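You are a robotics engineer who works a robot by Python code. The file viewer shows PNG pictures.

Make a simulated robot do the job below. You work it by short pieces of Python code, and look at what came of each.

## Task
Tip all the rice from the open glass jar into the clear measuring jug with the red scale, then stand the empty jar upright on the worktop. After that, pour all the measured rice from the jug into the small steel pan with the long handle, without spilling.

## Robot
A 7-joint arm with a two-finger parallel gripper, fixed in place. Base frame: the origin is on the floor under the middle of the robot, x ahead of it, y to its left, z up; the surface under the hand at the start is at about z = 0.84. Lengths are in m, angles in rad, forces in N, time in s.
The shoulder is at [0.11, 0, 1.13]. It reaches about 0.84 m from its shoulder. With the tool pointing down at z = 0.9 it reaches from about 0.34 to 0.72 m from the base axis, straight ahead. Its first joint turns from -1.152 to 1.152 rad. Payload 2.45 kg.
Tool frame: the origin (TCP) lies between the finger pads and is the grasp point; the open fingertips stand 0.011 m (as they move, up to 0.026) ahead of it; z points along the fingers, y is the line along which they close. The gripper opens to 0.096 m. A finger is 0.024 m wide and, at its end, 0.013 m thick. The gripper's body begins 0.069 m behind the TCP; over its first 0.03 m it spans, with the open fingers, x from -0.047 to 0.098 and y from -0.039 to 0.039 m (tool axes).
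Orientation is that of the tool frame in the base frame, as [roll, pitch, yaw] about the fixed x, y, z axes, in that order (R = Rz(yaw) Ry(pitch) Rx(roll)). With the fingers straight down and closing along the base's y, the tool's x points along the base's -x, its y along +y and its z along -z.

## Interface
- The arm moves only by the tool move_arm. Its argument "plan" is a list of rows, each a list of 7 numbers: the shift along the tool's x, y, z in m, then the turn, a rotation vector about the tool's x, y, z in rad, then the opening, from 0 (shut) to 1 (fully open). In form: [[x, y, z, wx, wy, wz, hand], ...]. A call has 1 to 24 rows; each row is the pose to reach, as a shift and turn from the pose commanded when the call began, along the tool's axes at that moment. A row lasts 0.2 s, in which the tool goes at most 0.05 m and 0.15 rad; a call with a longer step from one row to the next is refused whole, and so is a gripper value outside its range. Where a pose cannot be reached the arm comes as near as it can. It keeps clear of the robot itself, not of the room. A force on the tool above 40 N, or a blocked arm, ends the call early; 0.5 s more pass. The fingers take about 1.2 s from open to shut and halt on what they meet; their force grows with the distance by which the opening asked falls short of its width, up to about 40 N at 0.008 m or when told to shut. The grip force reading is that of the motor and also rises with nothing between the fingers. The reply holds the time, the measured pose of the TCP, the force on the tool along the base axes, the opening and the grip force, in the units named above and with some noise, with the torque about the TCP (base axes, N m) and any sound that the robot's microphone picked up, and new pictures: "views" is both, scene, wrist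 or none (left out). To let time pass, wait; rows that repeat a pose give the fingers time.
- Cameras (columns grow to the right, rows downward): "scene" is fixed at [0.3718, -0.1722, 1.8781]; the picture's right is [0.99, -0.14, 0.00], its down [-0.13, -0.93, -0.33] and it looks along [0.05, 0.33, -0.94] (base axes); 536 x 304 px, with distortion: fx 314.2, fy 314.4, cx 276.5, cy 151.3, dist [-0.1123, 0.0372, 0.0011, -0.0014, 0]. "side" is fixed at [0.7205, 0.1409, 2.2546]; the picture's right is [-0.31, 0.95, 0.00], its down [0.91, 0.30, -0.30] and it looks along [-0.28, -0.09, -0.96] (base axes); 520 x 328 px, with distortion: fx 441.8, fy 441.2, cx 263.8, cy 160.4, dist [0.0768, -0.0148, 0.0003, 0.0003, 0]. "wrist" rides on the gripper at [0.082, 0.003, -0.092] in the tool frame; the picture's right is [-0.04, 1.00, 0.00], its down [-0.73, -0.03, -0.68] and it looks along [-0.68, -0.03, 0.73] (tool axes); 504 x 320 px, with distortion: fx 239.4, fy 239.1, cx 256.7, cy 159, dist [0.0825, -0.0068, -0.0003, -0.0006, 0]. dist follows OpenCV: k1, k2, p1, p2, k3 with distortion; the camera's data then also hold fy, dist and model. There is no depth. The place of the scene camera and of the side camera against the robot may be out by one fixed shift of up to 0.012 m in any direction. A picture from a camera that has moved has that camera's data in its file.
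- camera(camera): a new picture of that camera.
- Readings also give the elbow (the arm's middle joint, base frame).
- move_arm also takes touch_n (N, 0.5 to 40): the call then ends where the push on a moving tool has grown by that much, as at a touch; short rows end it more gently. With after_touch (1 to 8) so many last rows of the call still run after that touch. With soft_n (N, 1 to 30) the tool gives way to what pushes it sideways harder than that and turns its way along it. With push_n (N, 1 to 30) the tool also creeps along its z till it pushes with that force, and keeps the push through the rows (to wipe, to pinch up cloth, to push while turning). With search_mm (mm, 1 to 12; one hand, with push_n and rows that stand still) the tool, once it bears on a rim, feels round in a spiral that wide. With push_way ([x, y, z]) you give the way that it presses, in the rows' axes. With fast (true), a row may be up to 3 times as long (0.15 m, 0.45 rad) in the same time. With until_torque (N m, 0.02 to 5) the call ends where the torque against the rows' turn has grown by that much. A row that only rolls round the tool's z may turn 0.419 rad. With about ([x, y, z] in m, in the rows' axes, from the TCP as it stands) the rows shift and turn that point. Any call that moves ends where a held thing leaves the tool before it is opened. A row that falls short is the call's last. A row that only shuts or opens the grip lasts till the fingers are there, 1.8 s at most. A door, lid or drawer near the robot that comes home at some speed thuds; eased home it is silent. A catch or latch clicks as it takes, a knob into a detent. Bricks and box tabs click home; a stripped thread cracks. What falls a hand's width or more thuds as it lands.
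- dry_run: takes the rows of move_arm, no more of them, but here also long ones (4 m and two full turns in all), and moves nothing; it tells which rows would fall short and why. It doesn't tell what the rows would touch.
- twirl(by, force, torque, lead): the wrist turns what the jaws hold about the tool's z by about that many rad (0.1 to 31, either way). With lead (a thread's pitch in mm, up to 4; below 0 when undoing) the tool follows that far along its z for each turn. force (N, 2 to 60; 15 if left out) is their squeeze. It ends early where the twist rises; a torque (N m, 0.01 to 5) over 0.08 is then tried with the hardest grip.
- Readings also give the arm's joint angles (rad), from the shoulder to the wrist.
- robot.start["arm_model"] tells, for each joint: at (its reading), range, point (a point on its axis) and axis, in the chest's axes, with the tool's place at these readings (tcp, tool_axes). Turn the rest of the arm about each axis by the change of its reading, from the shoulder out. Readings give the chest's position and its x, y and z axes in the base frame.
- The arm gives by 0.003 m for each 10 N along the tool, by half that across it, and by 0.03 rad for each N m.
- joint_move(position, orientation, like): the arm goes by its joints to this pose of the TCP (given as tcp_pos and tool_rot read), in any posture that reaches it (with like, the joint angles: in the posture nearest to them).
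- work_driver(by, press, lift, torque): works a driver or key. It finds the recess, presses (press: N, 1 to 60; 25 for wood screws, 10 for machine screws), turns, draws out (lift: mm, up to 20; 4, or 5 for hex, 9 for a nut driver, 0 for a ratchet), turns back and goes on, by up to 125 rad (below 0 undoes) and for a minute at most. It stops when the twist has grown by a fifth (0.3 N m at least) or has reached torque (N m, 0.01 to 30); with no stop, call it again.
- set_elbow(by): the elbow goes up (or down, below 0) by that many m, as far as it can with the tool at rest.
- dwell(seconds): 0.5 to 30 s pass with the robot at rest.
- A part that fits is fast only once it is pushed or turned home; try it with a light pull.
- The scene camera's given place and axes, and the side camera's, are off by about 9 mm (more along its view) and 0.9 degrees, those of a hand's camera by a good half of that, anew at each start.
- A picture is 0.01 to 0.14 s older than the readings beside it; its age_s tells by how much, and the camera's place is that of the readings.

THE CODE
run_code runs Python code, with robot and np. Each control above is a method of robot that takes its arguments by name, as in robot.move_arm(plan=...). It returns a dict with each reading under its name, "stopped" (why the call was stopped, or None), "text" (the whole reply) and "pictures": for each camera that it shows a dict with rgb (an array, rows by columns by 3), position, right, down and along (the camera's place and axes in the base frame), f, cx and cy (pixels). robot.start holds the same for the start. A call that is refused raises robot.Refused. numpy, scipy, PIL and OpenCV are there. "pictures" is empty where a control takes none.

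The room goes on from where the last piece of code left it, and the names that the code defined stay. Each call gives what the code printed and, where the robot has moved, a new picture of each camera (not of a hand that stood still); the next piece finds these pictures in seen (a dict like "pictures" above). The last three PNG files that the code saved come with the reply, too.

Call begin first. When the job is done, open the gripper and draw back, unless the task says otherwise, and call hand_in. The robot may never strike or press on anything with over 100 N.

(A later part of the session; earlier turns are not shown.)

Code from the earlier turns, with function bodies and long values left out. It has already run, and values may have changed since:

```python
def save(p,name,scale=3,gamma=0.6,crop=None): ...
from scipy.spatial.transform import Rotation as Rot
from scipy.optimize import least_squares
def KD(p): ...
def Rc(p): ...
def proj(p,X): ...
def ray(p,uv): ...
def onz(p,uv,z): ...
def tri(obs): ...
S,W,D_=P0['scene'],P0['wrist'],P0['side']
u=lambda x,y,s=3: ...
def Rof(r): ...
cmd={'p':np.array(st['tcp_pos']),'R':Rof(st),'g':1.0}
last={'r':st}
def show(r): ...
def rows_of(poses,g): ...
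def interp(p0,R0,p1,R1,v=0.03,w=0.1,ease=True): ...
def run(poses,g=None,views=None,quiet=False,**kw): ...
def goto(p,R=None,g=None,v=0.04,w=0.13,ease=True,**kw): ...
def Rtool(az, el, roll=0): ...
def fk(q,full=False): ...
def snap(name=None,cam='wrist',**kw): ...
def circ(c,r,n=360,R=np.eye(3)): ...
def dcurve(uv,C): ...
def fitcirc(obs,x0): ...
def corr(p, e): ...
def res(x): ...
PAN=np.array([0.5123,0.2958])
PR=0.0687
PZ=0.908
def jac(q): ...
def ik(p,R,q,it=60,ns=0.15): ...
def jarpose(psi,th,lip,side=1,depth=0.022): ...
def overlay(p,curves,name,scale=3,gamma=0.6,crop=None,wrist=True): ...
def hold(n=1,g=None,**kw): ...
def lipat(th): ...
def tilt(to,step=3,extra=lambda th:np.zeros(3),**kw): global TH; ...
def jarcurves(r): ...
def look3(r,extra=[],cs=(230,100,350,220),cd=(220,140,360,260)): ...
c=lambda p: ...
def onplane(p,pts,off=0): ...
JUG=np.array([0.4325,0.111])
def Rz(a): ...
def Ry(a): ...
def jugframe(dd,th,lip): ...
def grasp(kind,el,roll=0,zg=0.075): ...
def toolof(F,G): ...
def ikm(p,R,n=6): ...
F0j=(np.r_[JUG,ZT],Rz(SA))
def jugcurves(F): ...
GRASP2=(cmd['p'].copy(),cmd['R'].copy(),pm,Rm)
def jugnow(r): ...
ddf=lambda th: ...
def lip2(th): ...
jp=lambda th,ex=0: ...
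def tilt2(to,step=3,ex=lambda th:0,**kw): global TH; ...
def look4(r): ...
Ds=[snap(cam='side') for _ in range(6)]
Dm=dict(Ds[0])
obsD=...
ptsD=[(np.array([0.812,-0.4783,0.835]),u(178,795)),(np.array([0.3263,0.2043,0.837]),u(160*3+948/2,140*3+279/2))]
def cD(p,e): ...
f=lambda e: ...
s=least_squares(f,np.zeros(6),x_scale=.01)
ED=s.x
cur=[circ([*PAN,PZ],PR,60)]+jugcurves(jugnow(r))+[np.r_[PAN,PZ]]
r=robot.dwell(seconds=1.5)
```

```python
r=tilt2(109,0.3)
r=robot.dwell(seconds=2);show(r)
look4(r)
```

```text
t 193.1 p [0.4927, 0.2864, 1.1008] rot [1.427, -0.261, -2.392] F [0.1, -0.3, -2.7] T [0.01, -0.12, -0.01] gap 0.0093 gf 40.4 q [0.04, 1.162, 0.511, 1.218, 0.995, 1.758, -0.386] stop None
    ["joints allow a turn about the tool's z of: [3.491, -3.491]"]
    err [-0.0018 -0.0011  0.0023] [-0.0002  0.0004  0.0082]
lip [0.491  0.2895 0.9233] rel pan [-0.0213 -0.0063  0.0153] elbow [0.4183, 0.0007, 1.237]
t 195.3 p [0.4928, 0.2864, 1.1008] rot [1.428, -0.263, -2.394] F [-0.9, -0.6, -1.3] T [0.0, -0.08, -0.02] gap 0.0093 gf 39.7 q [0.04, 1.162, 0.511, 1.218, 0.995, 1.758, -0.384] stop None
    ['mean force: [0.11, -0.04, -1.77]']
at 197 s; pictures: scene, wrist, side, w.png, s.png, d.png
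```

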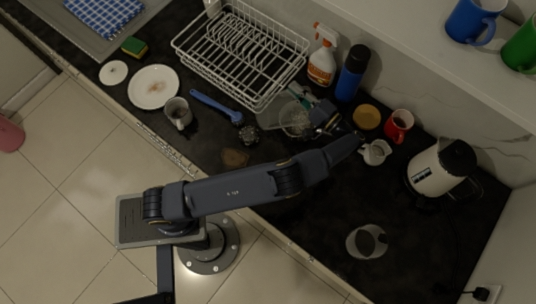

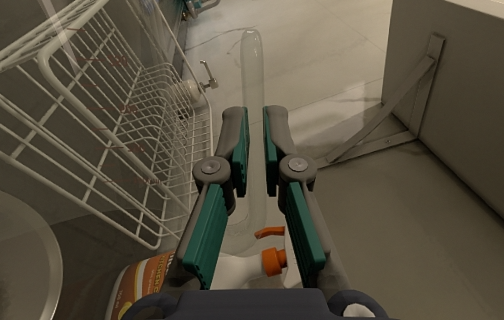

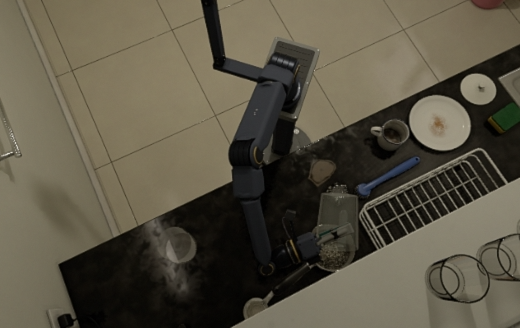

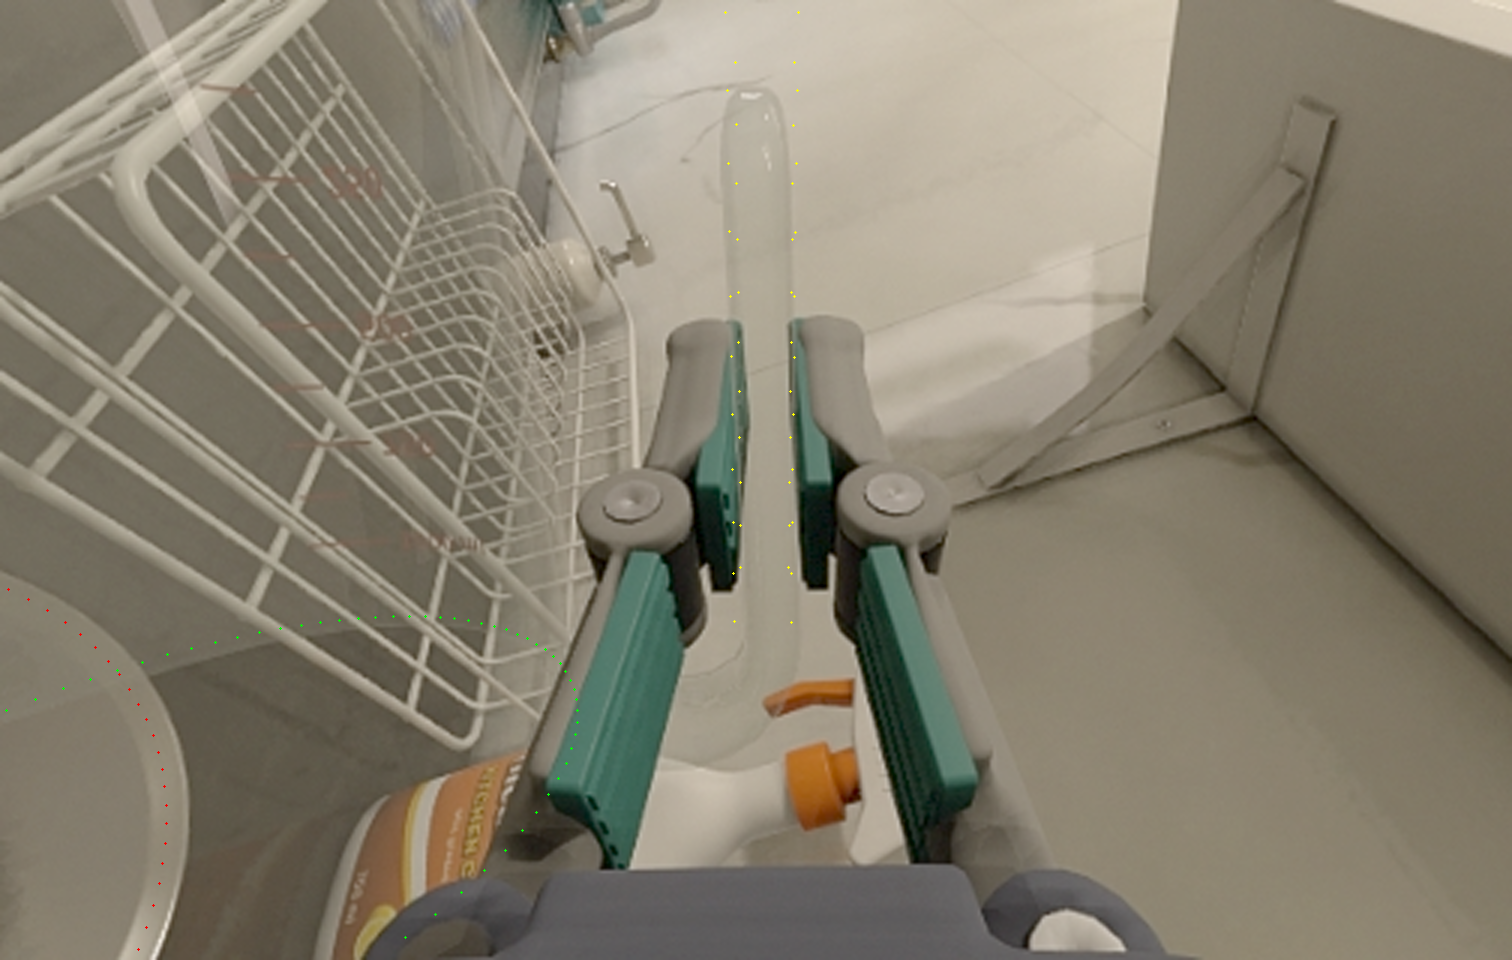

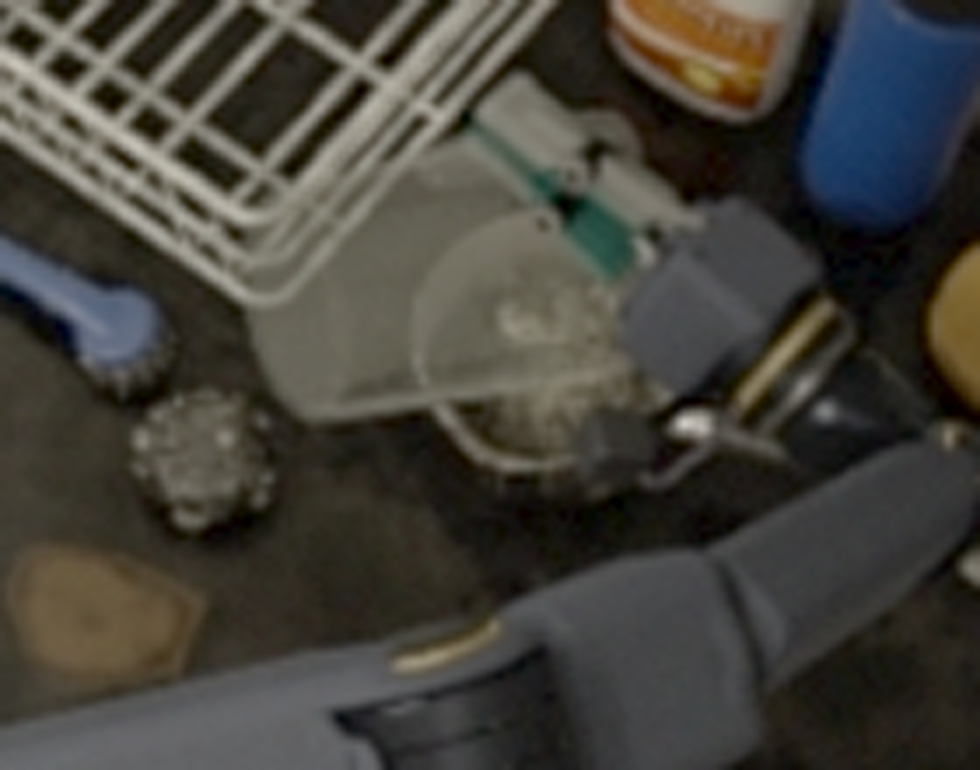

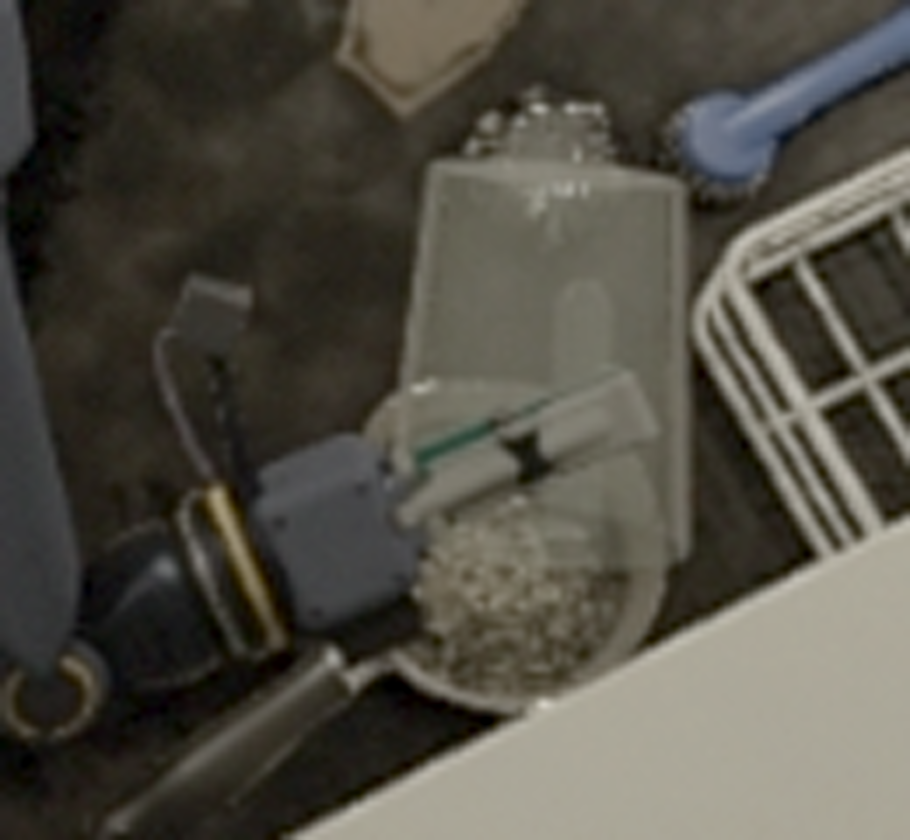

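```python
r=tilt2(128,0.8,ex=lambda th:0.004*(th-109)/19)
r=robot.dwell(seconds=3);show(r)
look4(r)
```

```text
t 202.9 p [0.5545, 0.2997, 1.0935] rot [1.244, -0.549, -2.447] F [-0.6, 0.1, -1.6] T [0.01, -0.1, -0.01] gap 0.0093 gf 40.2 q [0.028, 1.314, 0.522, 1.019, 1.166, 1.73, -0.028] stop None
    ["joints allow a turn about the tool's z of: [2.967, -3.665]"]
    err [-0.0021  0.0015  0.0009] [0.0031 0.0023 0.004 ]
lip [0.4957 0.2957 0.926 ] rel pan [-0.0166 -0.0001  0.018 ] elbow [0.4263, 0.0045, 1.1902]
t 205.9 p [0.5544, 0.2998, 1.0936] rot [1.245, -0.549, -2.446] F [0.7, -0.1, -2.2] T [0.03, -0.07, -0.03] gap 0.0093 gf 39.9 q [0.028, 1.314, 0.522, 1.019, 1.166, 1.73, -0.028] stop None
    ['mean force: [-0.08, -0.13, -1.53]']
at 206 s; pictures: scene, wrist, side, w.png, s.png, d.png
```

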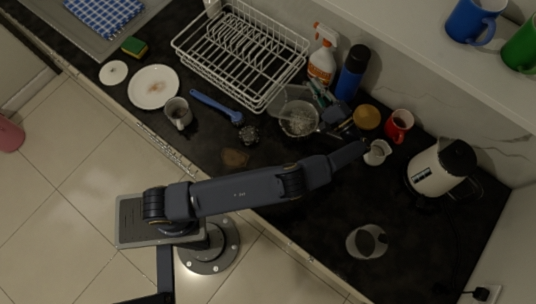

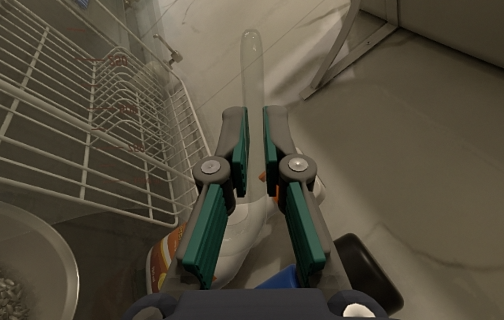

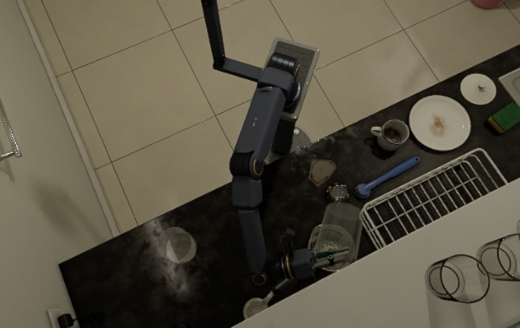

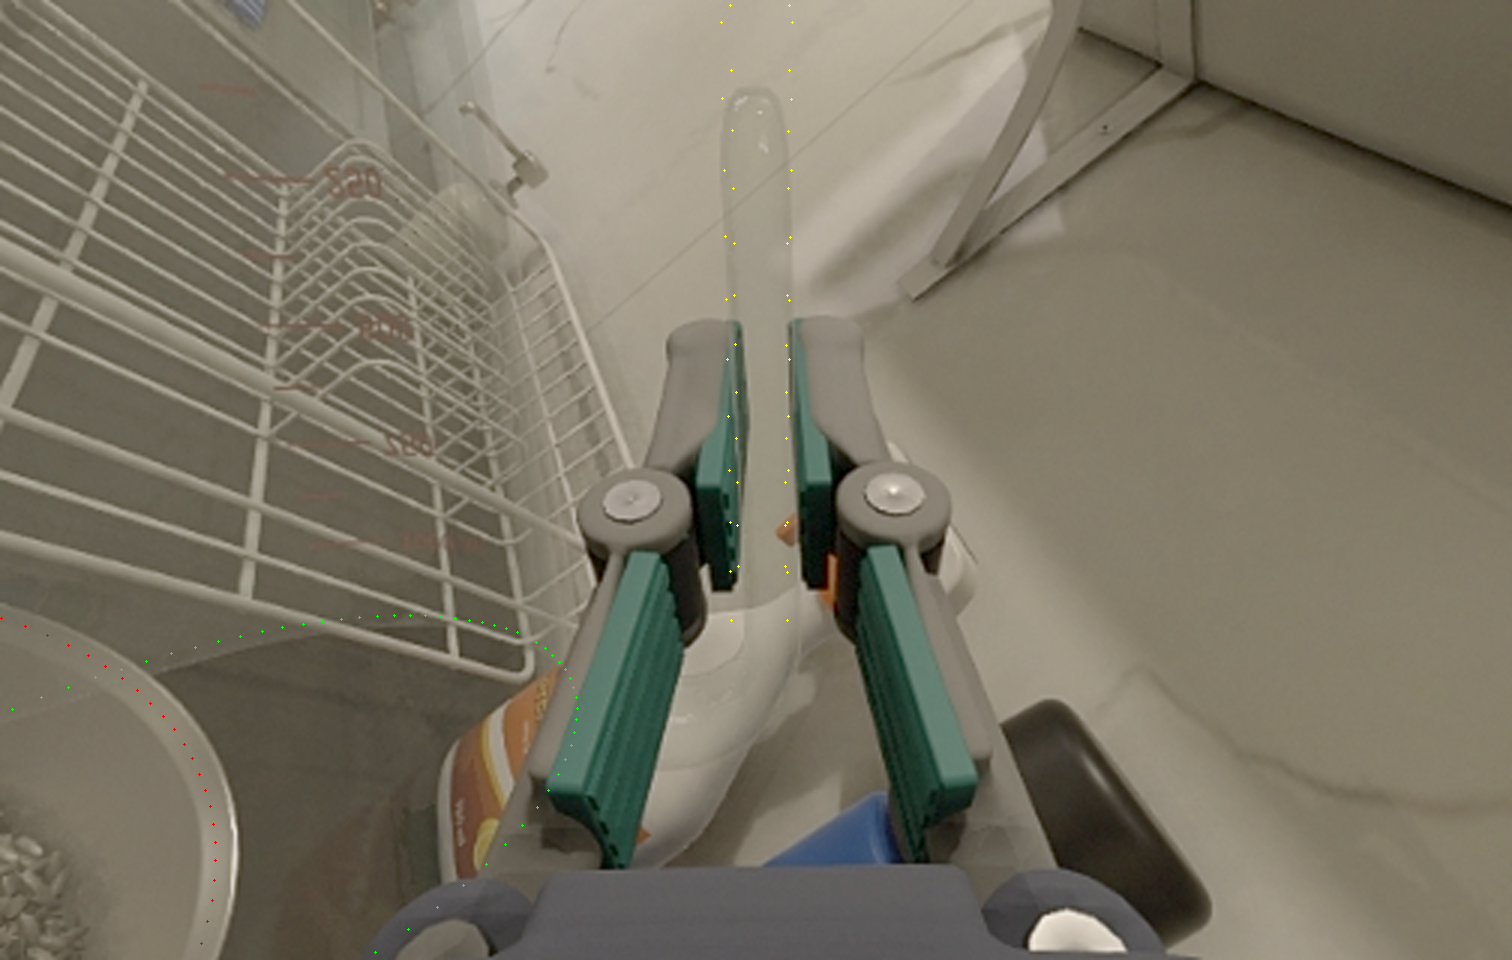

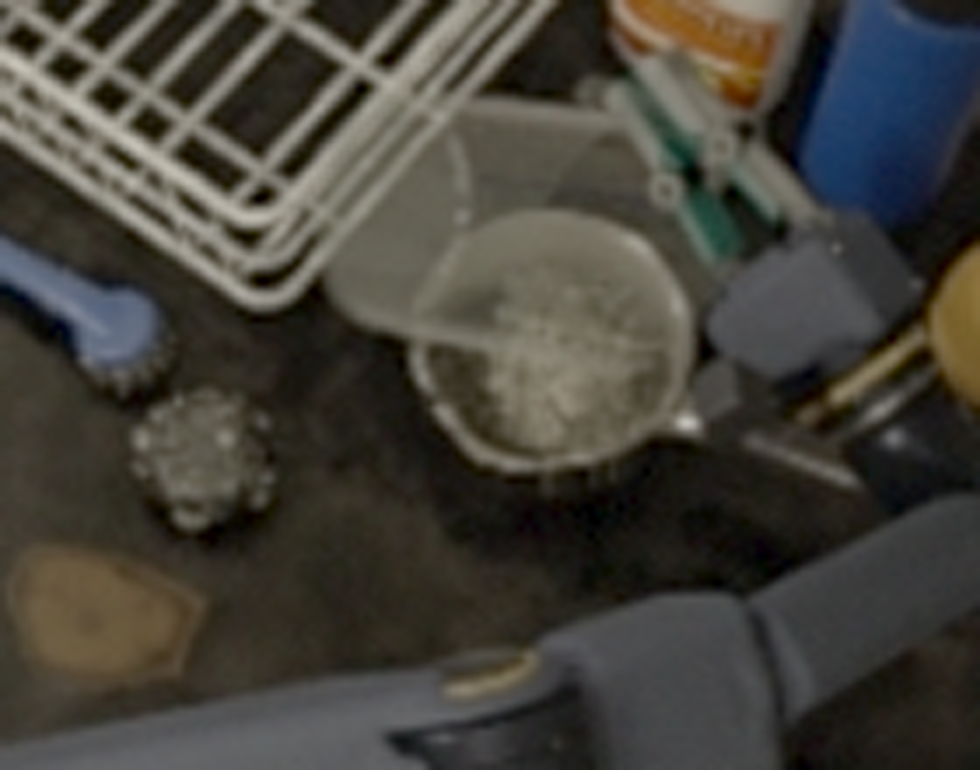

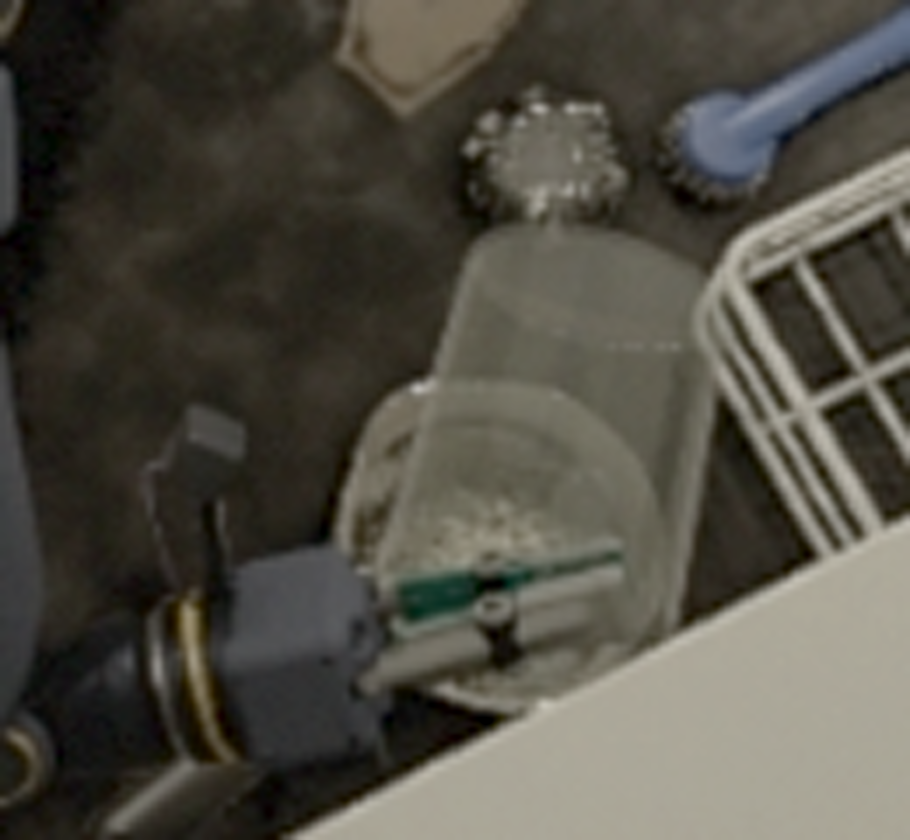

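```python
r=tilt2(0,3,ex=lambda th:np.interp(th,[0,60,100,128],[0.0,0.02,0.025,0.004]))
pG,RGc=GRASP2[0],GRASP2[1]
r=goto(pG+[0,0,0.14],RGc,v=0.025,w=0.07)
save(snap(cam='scene'),'s.png',scale=6,crop=(220,70,400,240));save(snap(cam='side'),'d.png',scale=6,crop=(220,150,390,300))
```

```text
t 215.2 p [0.3295, 0.2266, 1.0758] rot [-3.071, 1.104, -1.147] F [-0.3, -0.2, -1.8] T [-0.04, 0.1, 0.02] gap 0.0093 gf 39.7 q [0.501, 0.422, 0.747, 2.346, 1.038, 1.0, -2.553] stop None
    ["joints allow a turn about the tool's z of: [5.585, -2.443]"]
    err [-0.0026  0.0001 -0.0001] [-0.0004  0.0033  0.0036]
lip [0.4862 0.2879 1.1324] rel pan [-0.0261 -0.0079  0.2244] elbow [0.2516, -0.0581, 1.4183]
t 219.0 p [0.3908, 0.026, 1.0646] rot [-3.079, 1.102, -0.44] F [-0.3, -0.5, -1.5] T [-0.13, 0.05, -0.03] gap 0.0093 gf 40.4 q [0.543, 0.778, 0.559, 1.681, 0.148, 1.751, -2.628] stop None
    ["joints allow a turn about the tool's z of: [6.283, -1.396]"]
    err [-0.0004 -0.      0.0018] [-0.0012  0.0043  0.0017]
at 219 s; pictures: scene, wrist, side, s.png, d.png
```

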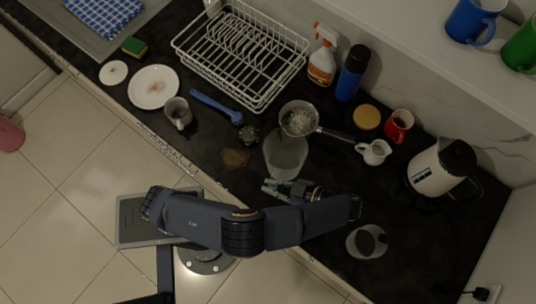

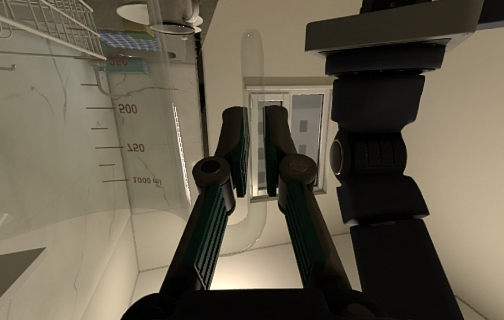

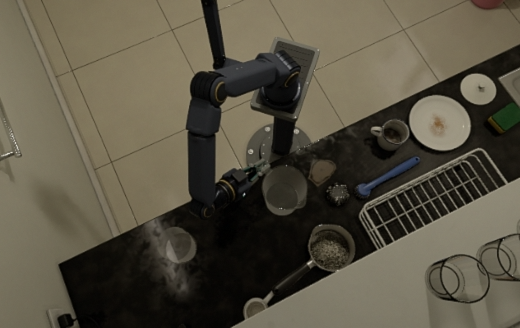

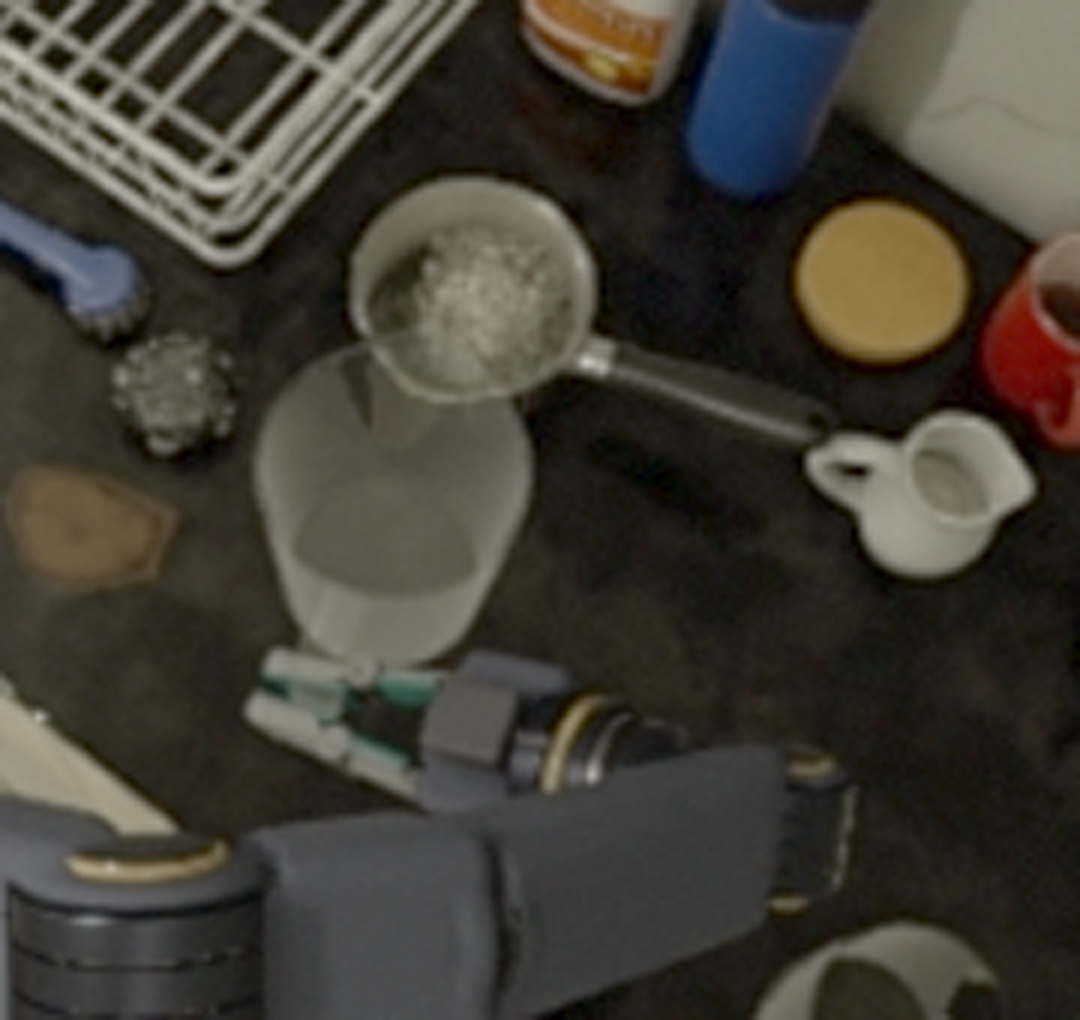

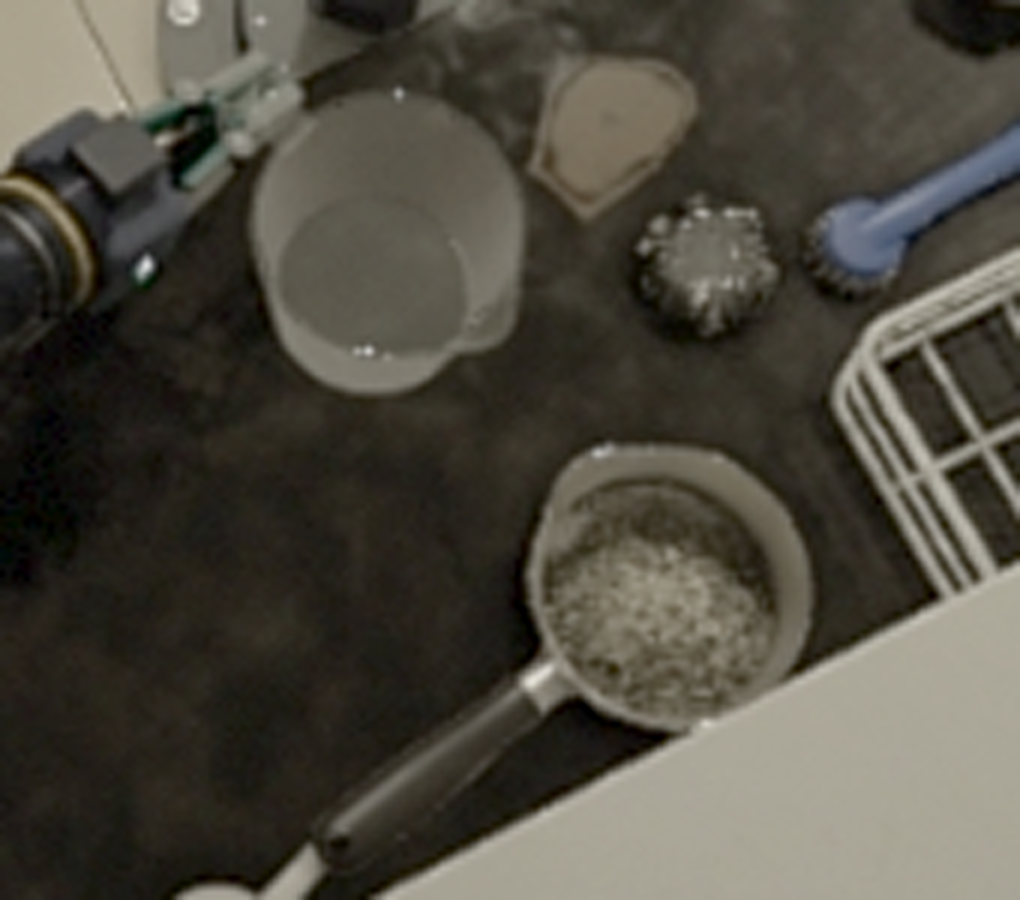

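```python
r=goto(pG+[0,0,0.012],RGc,v=0.02)
r=goto(pG+[0,0,-0.002],RGc,v=0.0012,ease=False,touch_n=2.5)
r=robot.dwell(seconds=1.2);show(r);print(GRASP2[2])
```

```text
t 221.5 p [0.3901, 0.0277, 0.936] rot [-3.066, 1.101, -0.431] F [-0.3, 0.1, -1.5] T [-0.09, 0.07, -0.03] gap 0.0093 gf 40.3 q [0.482, 1.068, 0.468, 1.639, 0.04, 1.52, -2.7] stop None
    ["joints allow a turn about the tool's z of: [6.283, -1.222]"]
    err [-0.0011  0.0017  0.0012] [ 0.0037  0.001  -0.0009]
t 224.5 p [0.3889, 0.0273, 0.9235] rot [-3.054, 1.102, -0.42] F [1.3, -0.3, 0.5] T [0.01, 0.03, 0.04] gap 0.0093 gf 39.9 q [0.48, 1.098, 0.463, 1.63, 0.031, 1.503, -2.709] stop stopped in row 12: the force on the tool changed by as much as was asked; the commanded pose now lies on the row's line, as far along as the tool got
    ["joints allow a turn about the tool's z of: [6.283, -1.222]", "stopped in row 12: the force on the tool changed by as much as was asked; the commanded pose now lies on the row's line, as far along as the tool got"]
t 225.7 p [0.3888, 0.0273, 0.9235] rot [-3.056, 1.102, -0.42] F [0.4, -0.4, 0.5] T [0.08, 0.09, -0.02] gap 0.0093 gf 40.0 q [0.48, 1.098, 0.463, 1.63, 0.031, 1.503, -2.709] stop None
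    ['mean force: [-0.03, -0.1, -0.03]']
[0.3902 0.0258 0.9249]
at 226 s; pictures: scene, wrist, side
```

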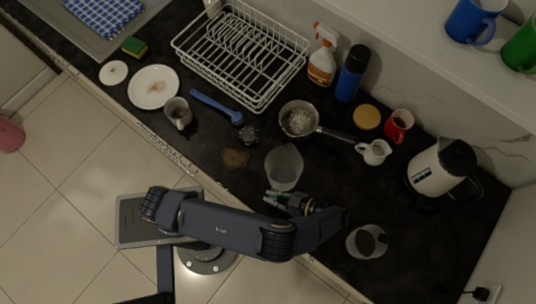

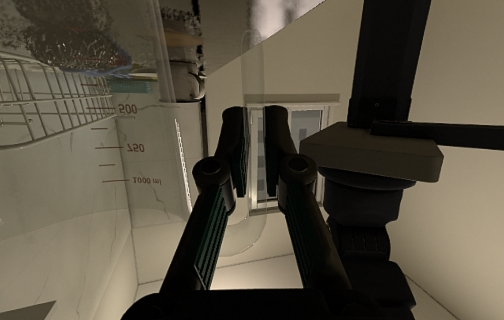

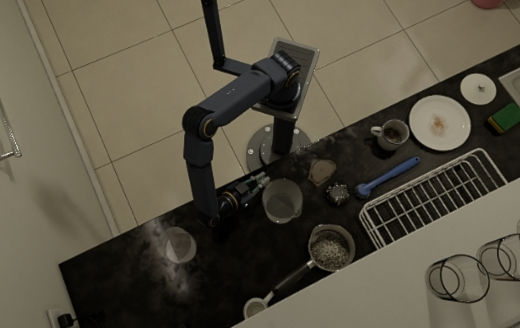

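```python
r=hold(2,0.16);r=hold(3,0.28)
r=goto(cmd['p']-cmd['R'][:,2]*0.055,v=0.005,ease=False,touch_n=2.5)
V=snap();overlay(V,jugcurves(F0j),'o.png')
if not r['stopped']:
    r=goto(cmd['p']+[0,0,0.115],v=0.02)
```

```text
t 226.9 p [0.3888, 0.0274, 0.9235] rot [-3.073, 1.097, -0.436] F [0.7, -0.1, 0.4] T [0.03, 0.01, 0.01] gap 0.0149 gf 0.1 q [0.476, 1.094, 0.461, 1.63, 0.03, 1.501, -2.702] stop None
    ['mean force: [0.12, -0.04, 0.39]', "joints allow a turn about the tool's z of: [6.283, -1.222]"]
    err [-0.0001  0.0001  0.    ] [-0.0099 -0.001   0.0009]
t 228.1 p [0.3888, 0.0274, 0.9235] rot [-3.073, 1.097, -0.436] F [-0.8, 0.2, 0.1] T [0.02, -0.02, -0.02] gap 0.027 gf 0.1 q [0.476, 1.094, 0.461, 1.63, 0.03, 1.501, -2.702] stop None
    ['mean force: [0.39, -0.17, 0.27]', "joints allow a turn about the tool's z of: [6.283, -1.222]"]
    err [-0.0001  0.0001  0.    ] [-0.0099 -0.001   0.0009]
t 230.9 p [0.4334, 0.0025, 0.9505] rot [-3.073, 1.097, -0.436] F [0.2, 0.1, -0.2] T [-0.02, -0.01, 0.0] gap 0.027 gf 0.1 q [0.473, 1.115, 0.463, 1.421, 0.023, 1.691, -2.693] stop None
    ["joints allow a turn about the tool's z of: [6.283, -1.047]"]
    err [ 0.0018 -0.0005  0.0022] [-0.0099 -0.001   0.0009]
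t 233.2 p [0.4321, 0.0036, 1.0627] rot [-3.073, 1.097, -0.436] F [-0.2, 0.3, -0.1] T [-0.03, -0.03, -0.01] gap 0.027 gf 0.0 q [0.518, 0.881, 0.536, 1.457, 0.112, 1.873, -2.621] stop None
    ["joints allow a turn about the tool's z of: [6.109, -1.047]"]
    err [ 0.0005  0.0006 -0.0006] [-0.0099 -0.001   0.0009]
at 233 s; pictures: scene, wrist, side, o.png
```

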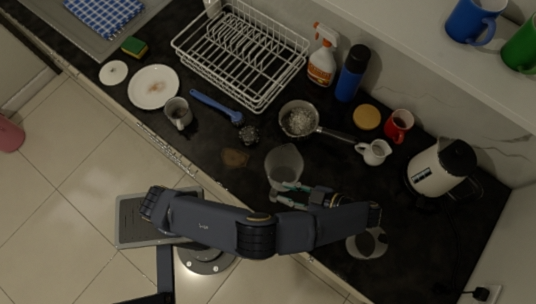

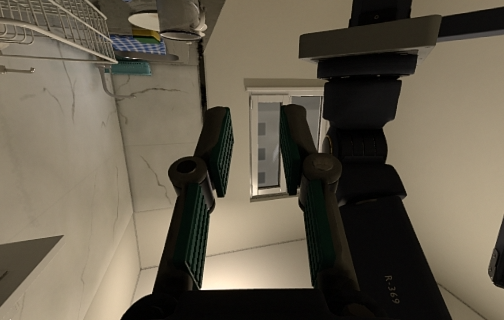

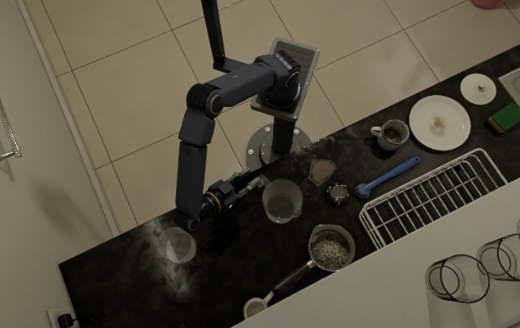

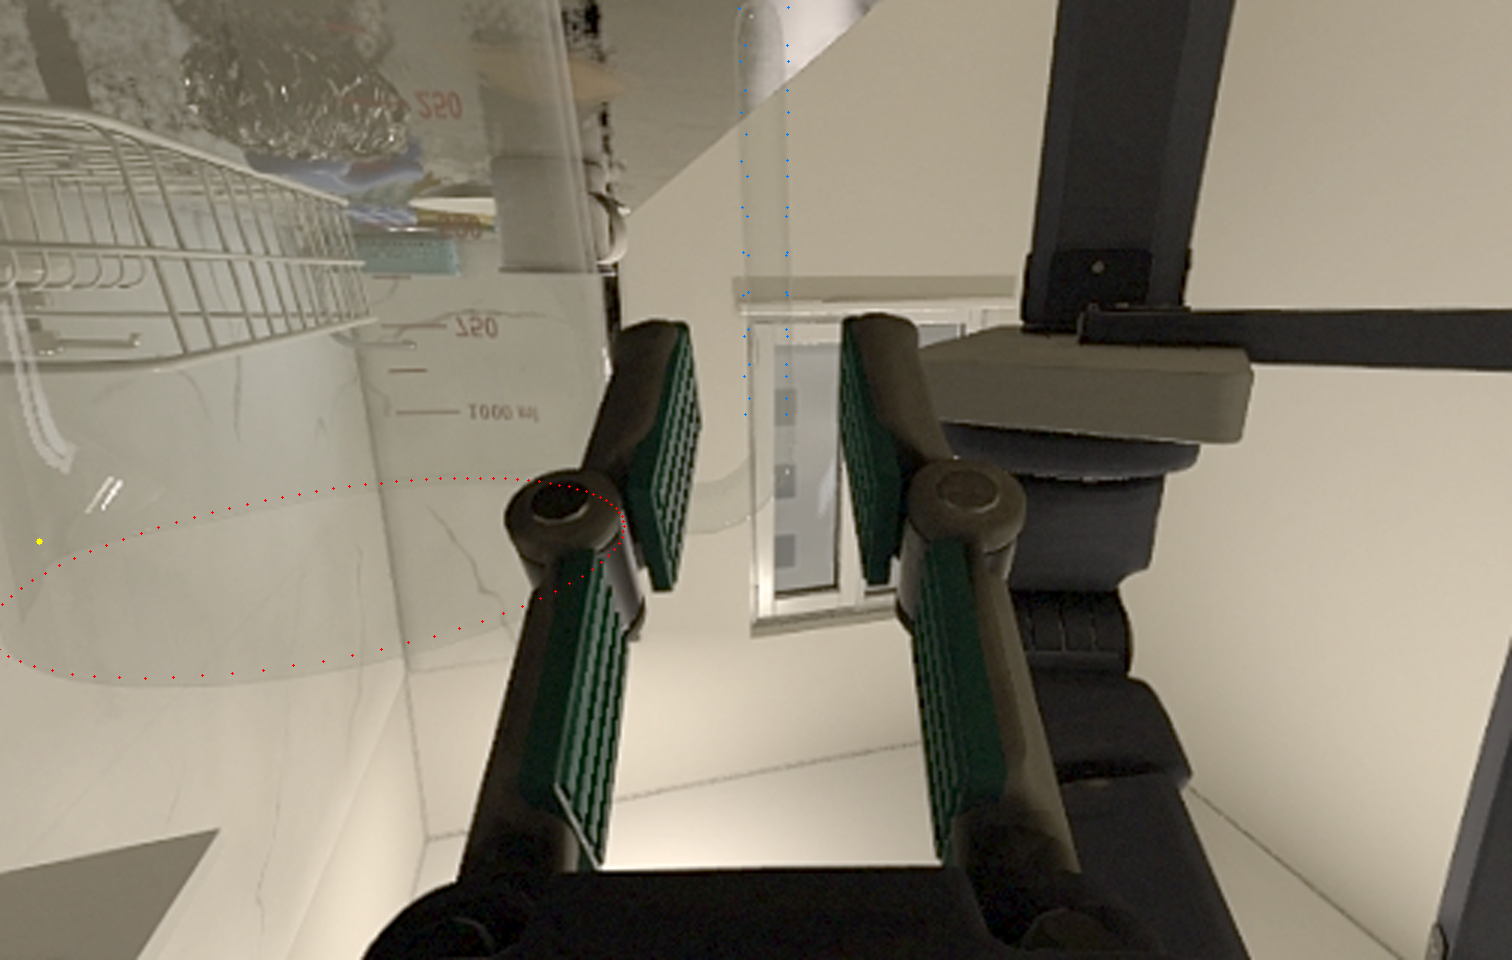

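```python
r=goto([0.44,-0.01,1.10],Rtool(151.5,70))
r=goto([0.44,-0.02,1.10],Rtool(90,90),g=1.0)
r=goto([0.43,0.12,1.09],Rtool(40,112))
snap('a.png')
r=goto([0.47,0.25,1.05],Rtool(60,105))
snap('b.png')
r=goto([0.42,0.26,1.07],Rtool(10,90))
snap('c.png')
```

```text
t 235.6 p [0.441, -0.0102, 1.1014] rot [3.133, 0.345, -0.498] F [1.0, 0.0, -0.4] T [0.01, 0.03, -0.03] gap 0.027 gf 0.0 q [0.565, 0.361, 0.574, 1.773, -0.037, 1.372, -2.625] stop None
    ["joints allow a turn about the tool's z of: [5.934, -1.396]"]
    err [ 0.001  -0.0002  0.0014] [-0.009   0.0003  0.0023]
t 238.6 p [0.4415, -0.0196, 1.0994] rot [3.141, -0.006, -1.565] F [0.4, -0.2, -0.3] T [-0.03, 0.0, 0.01] gap 0.0958 gf 0.1 q [0.45, 0.122, 0.426, 2.005, -0.066, 1.028, -1.569] stop None
    ["joints allow a turn about the tool's z of: [4.538, -1.396]"]
    err [ 0.0015  0.0004 -0.0006] [-0.006   0.0006  0.0058]
t 241.4 p [0.4305, 0.1196, 1.0889] rot [-3.134, -0.389, -2.442] F [-0.7, -0.4, 0.0] T [0.02, 0.0, 0.0] gap 0.0958 gf 0.1 q [-0.093, 0.426, 0.435, 1.71, -0.25, 1.438, -0.091] stop None
    ["joints allow a turn about the tool's z of: [3.316, -3.665]"]
    err [ 0.0005 -0.0004 -0.0011] [-0.0086 -0.0007  0.0043]
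t 243.0 p [0.4704, 0.2497, 1.0471] rot [-3.141, -0.269, -2.09] F [-0.1, 1.1, 0.2] T [-0.01, -0.01, 0.02] gap 0.0958 gf 0.2 q [-0.342, 0.691, 0.501, 1.417, -0.389, 1.386, -0.143] stop None
    ["joints allow a turn about the tool's z of: [3.665, -3.316]"]
    err [ 0.0004 -0.0003 -0.0029] [-0.0065  0.0031  0.0046]
t 245.7 p [0.421, 0.2611, 1.0693] rot [-3.135, -0.005, -2.962] F [-0.7, 0.0, 0.1] T [-0.03, 0.0, 0.01] gap 0.0958 gf 0.0 q [-0.394, 0.387, 0.384, 1.772, -0.169, 1.023, 0.663] stop None
    ["joints allow a turn about the tool's z of: [2.618, -4.363]"]
    err [ 0.001   0.0011 -0.0007] [-0.0074  0.0038  0.0051]
at 246 s; pictures: scene, wrist, side, a.png, b.png, c.png
```

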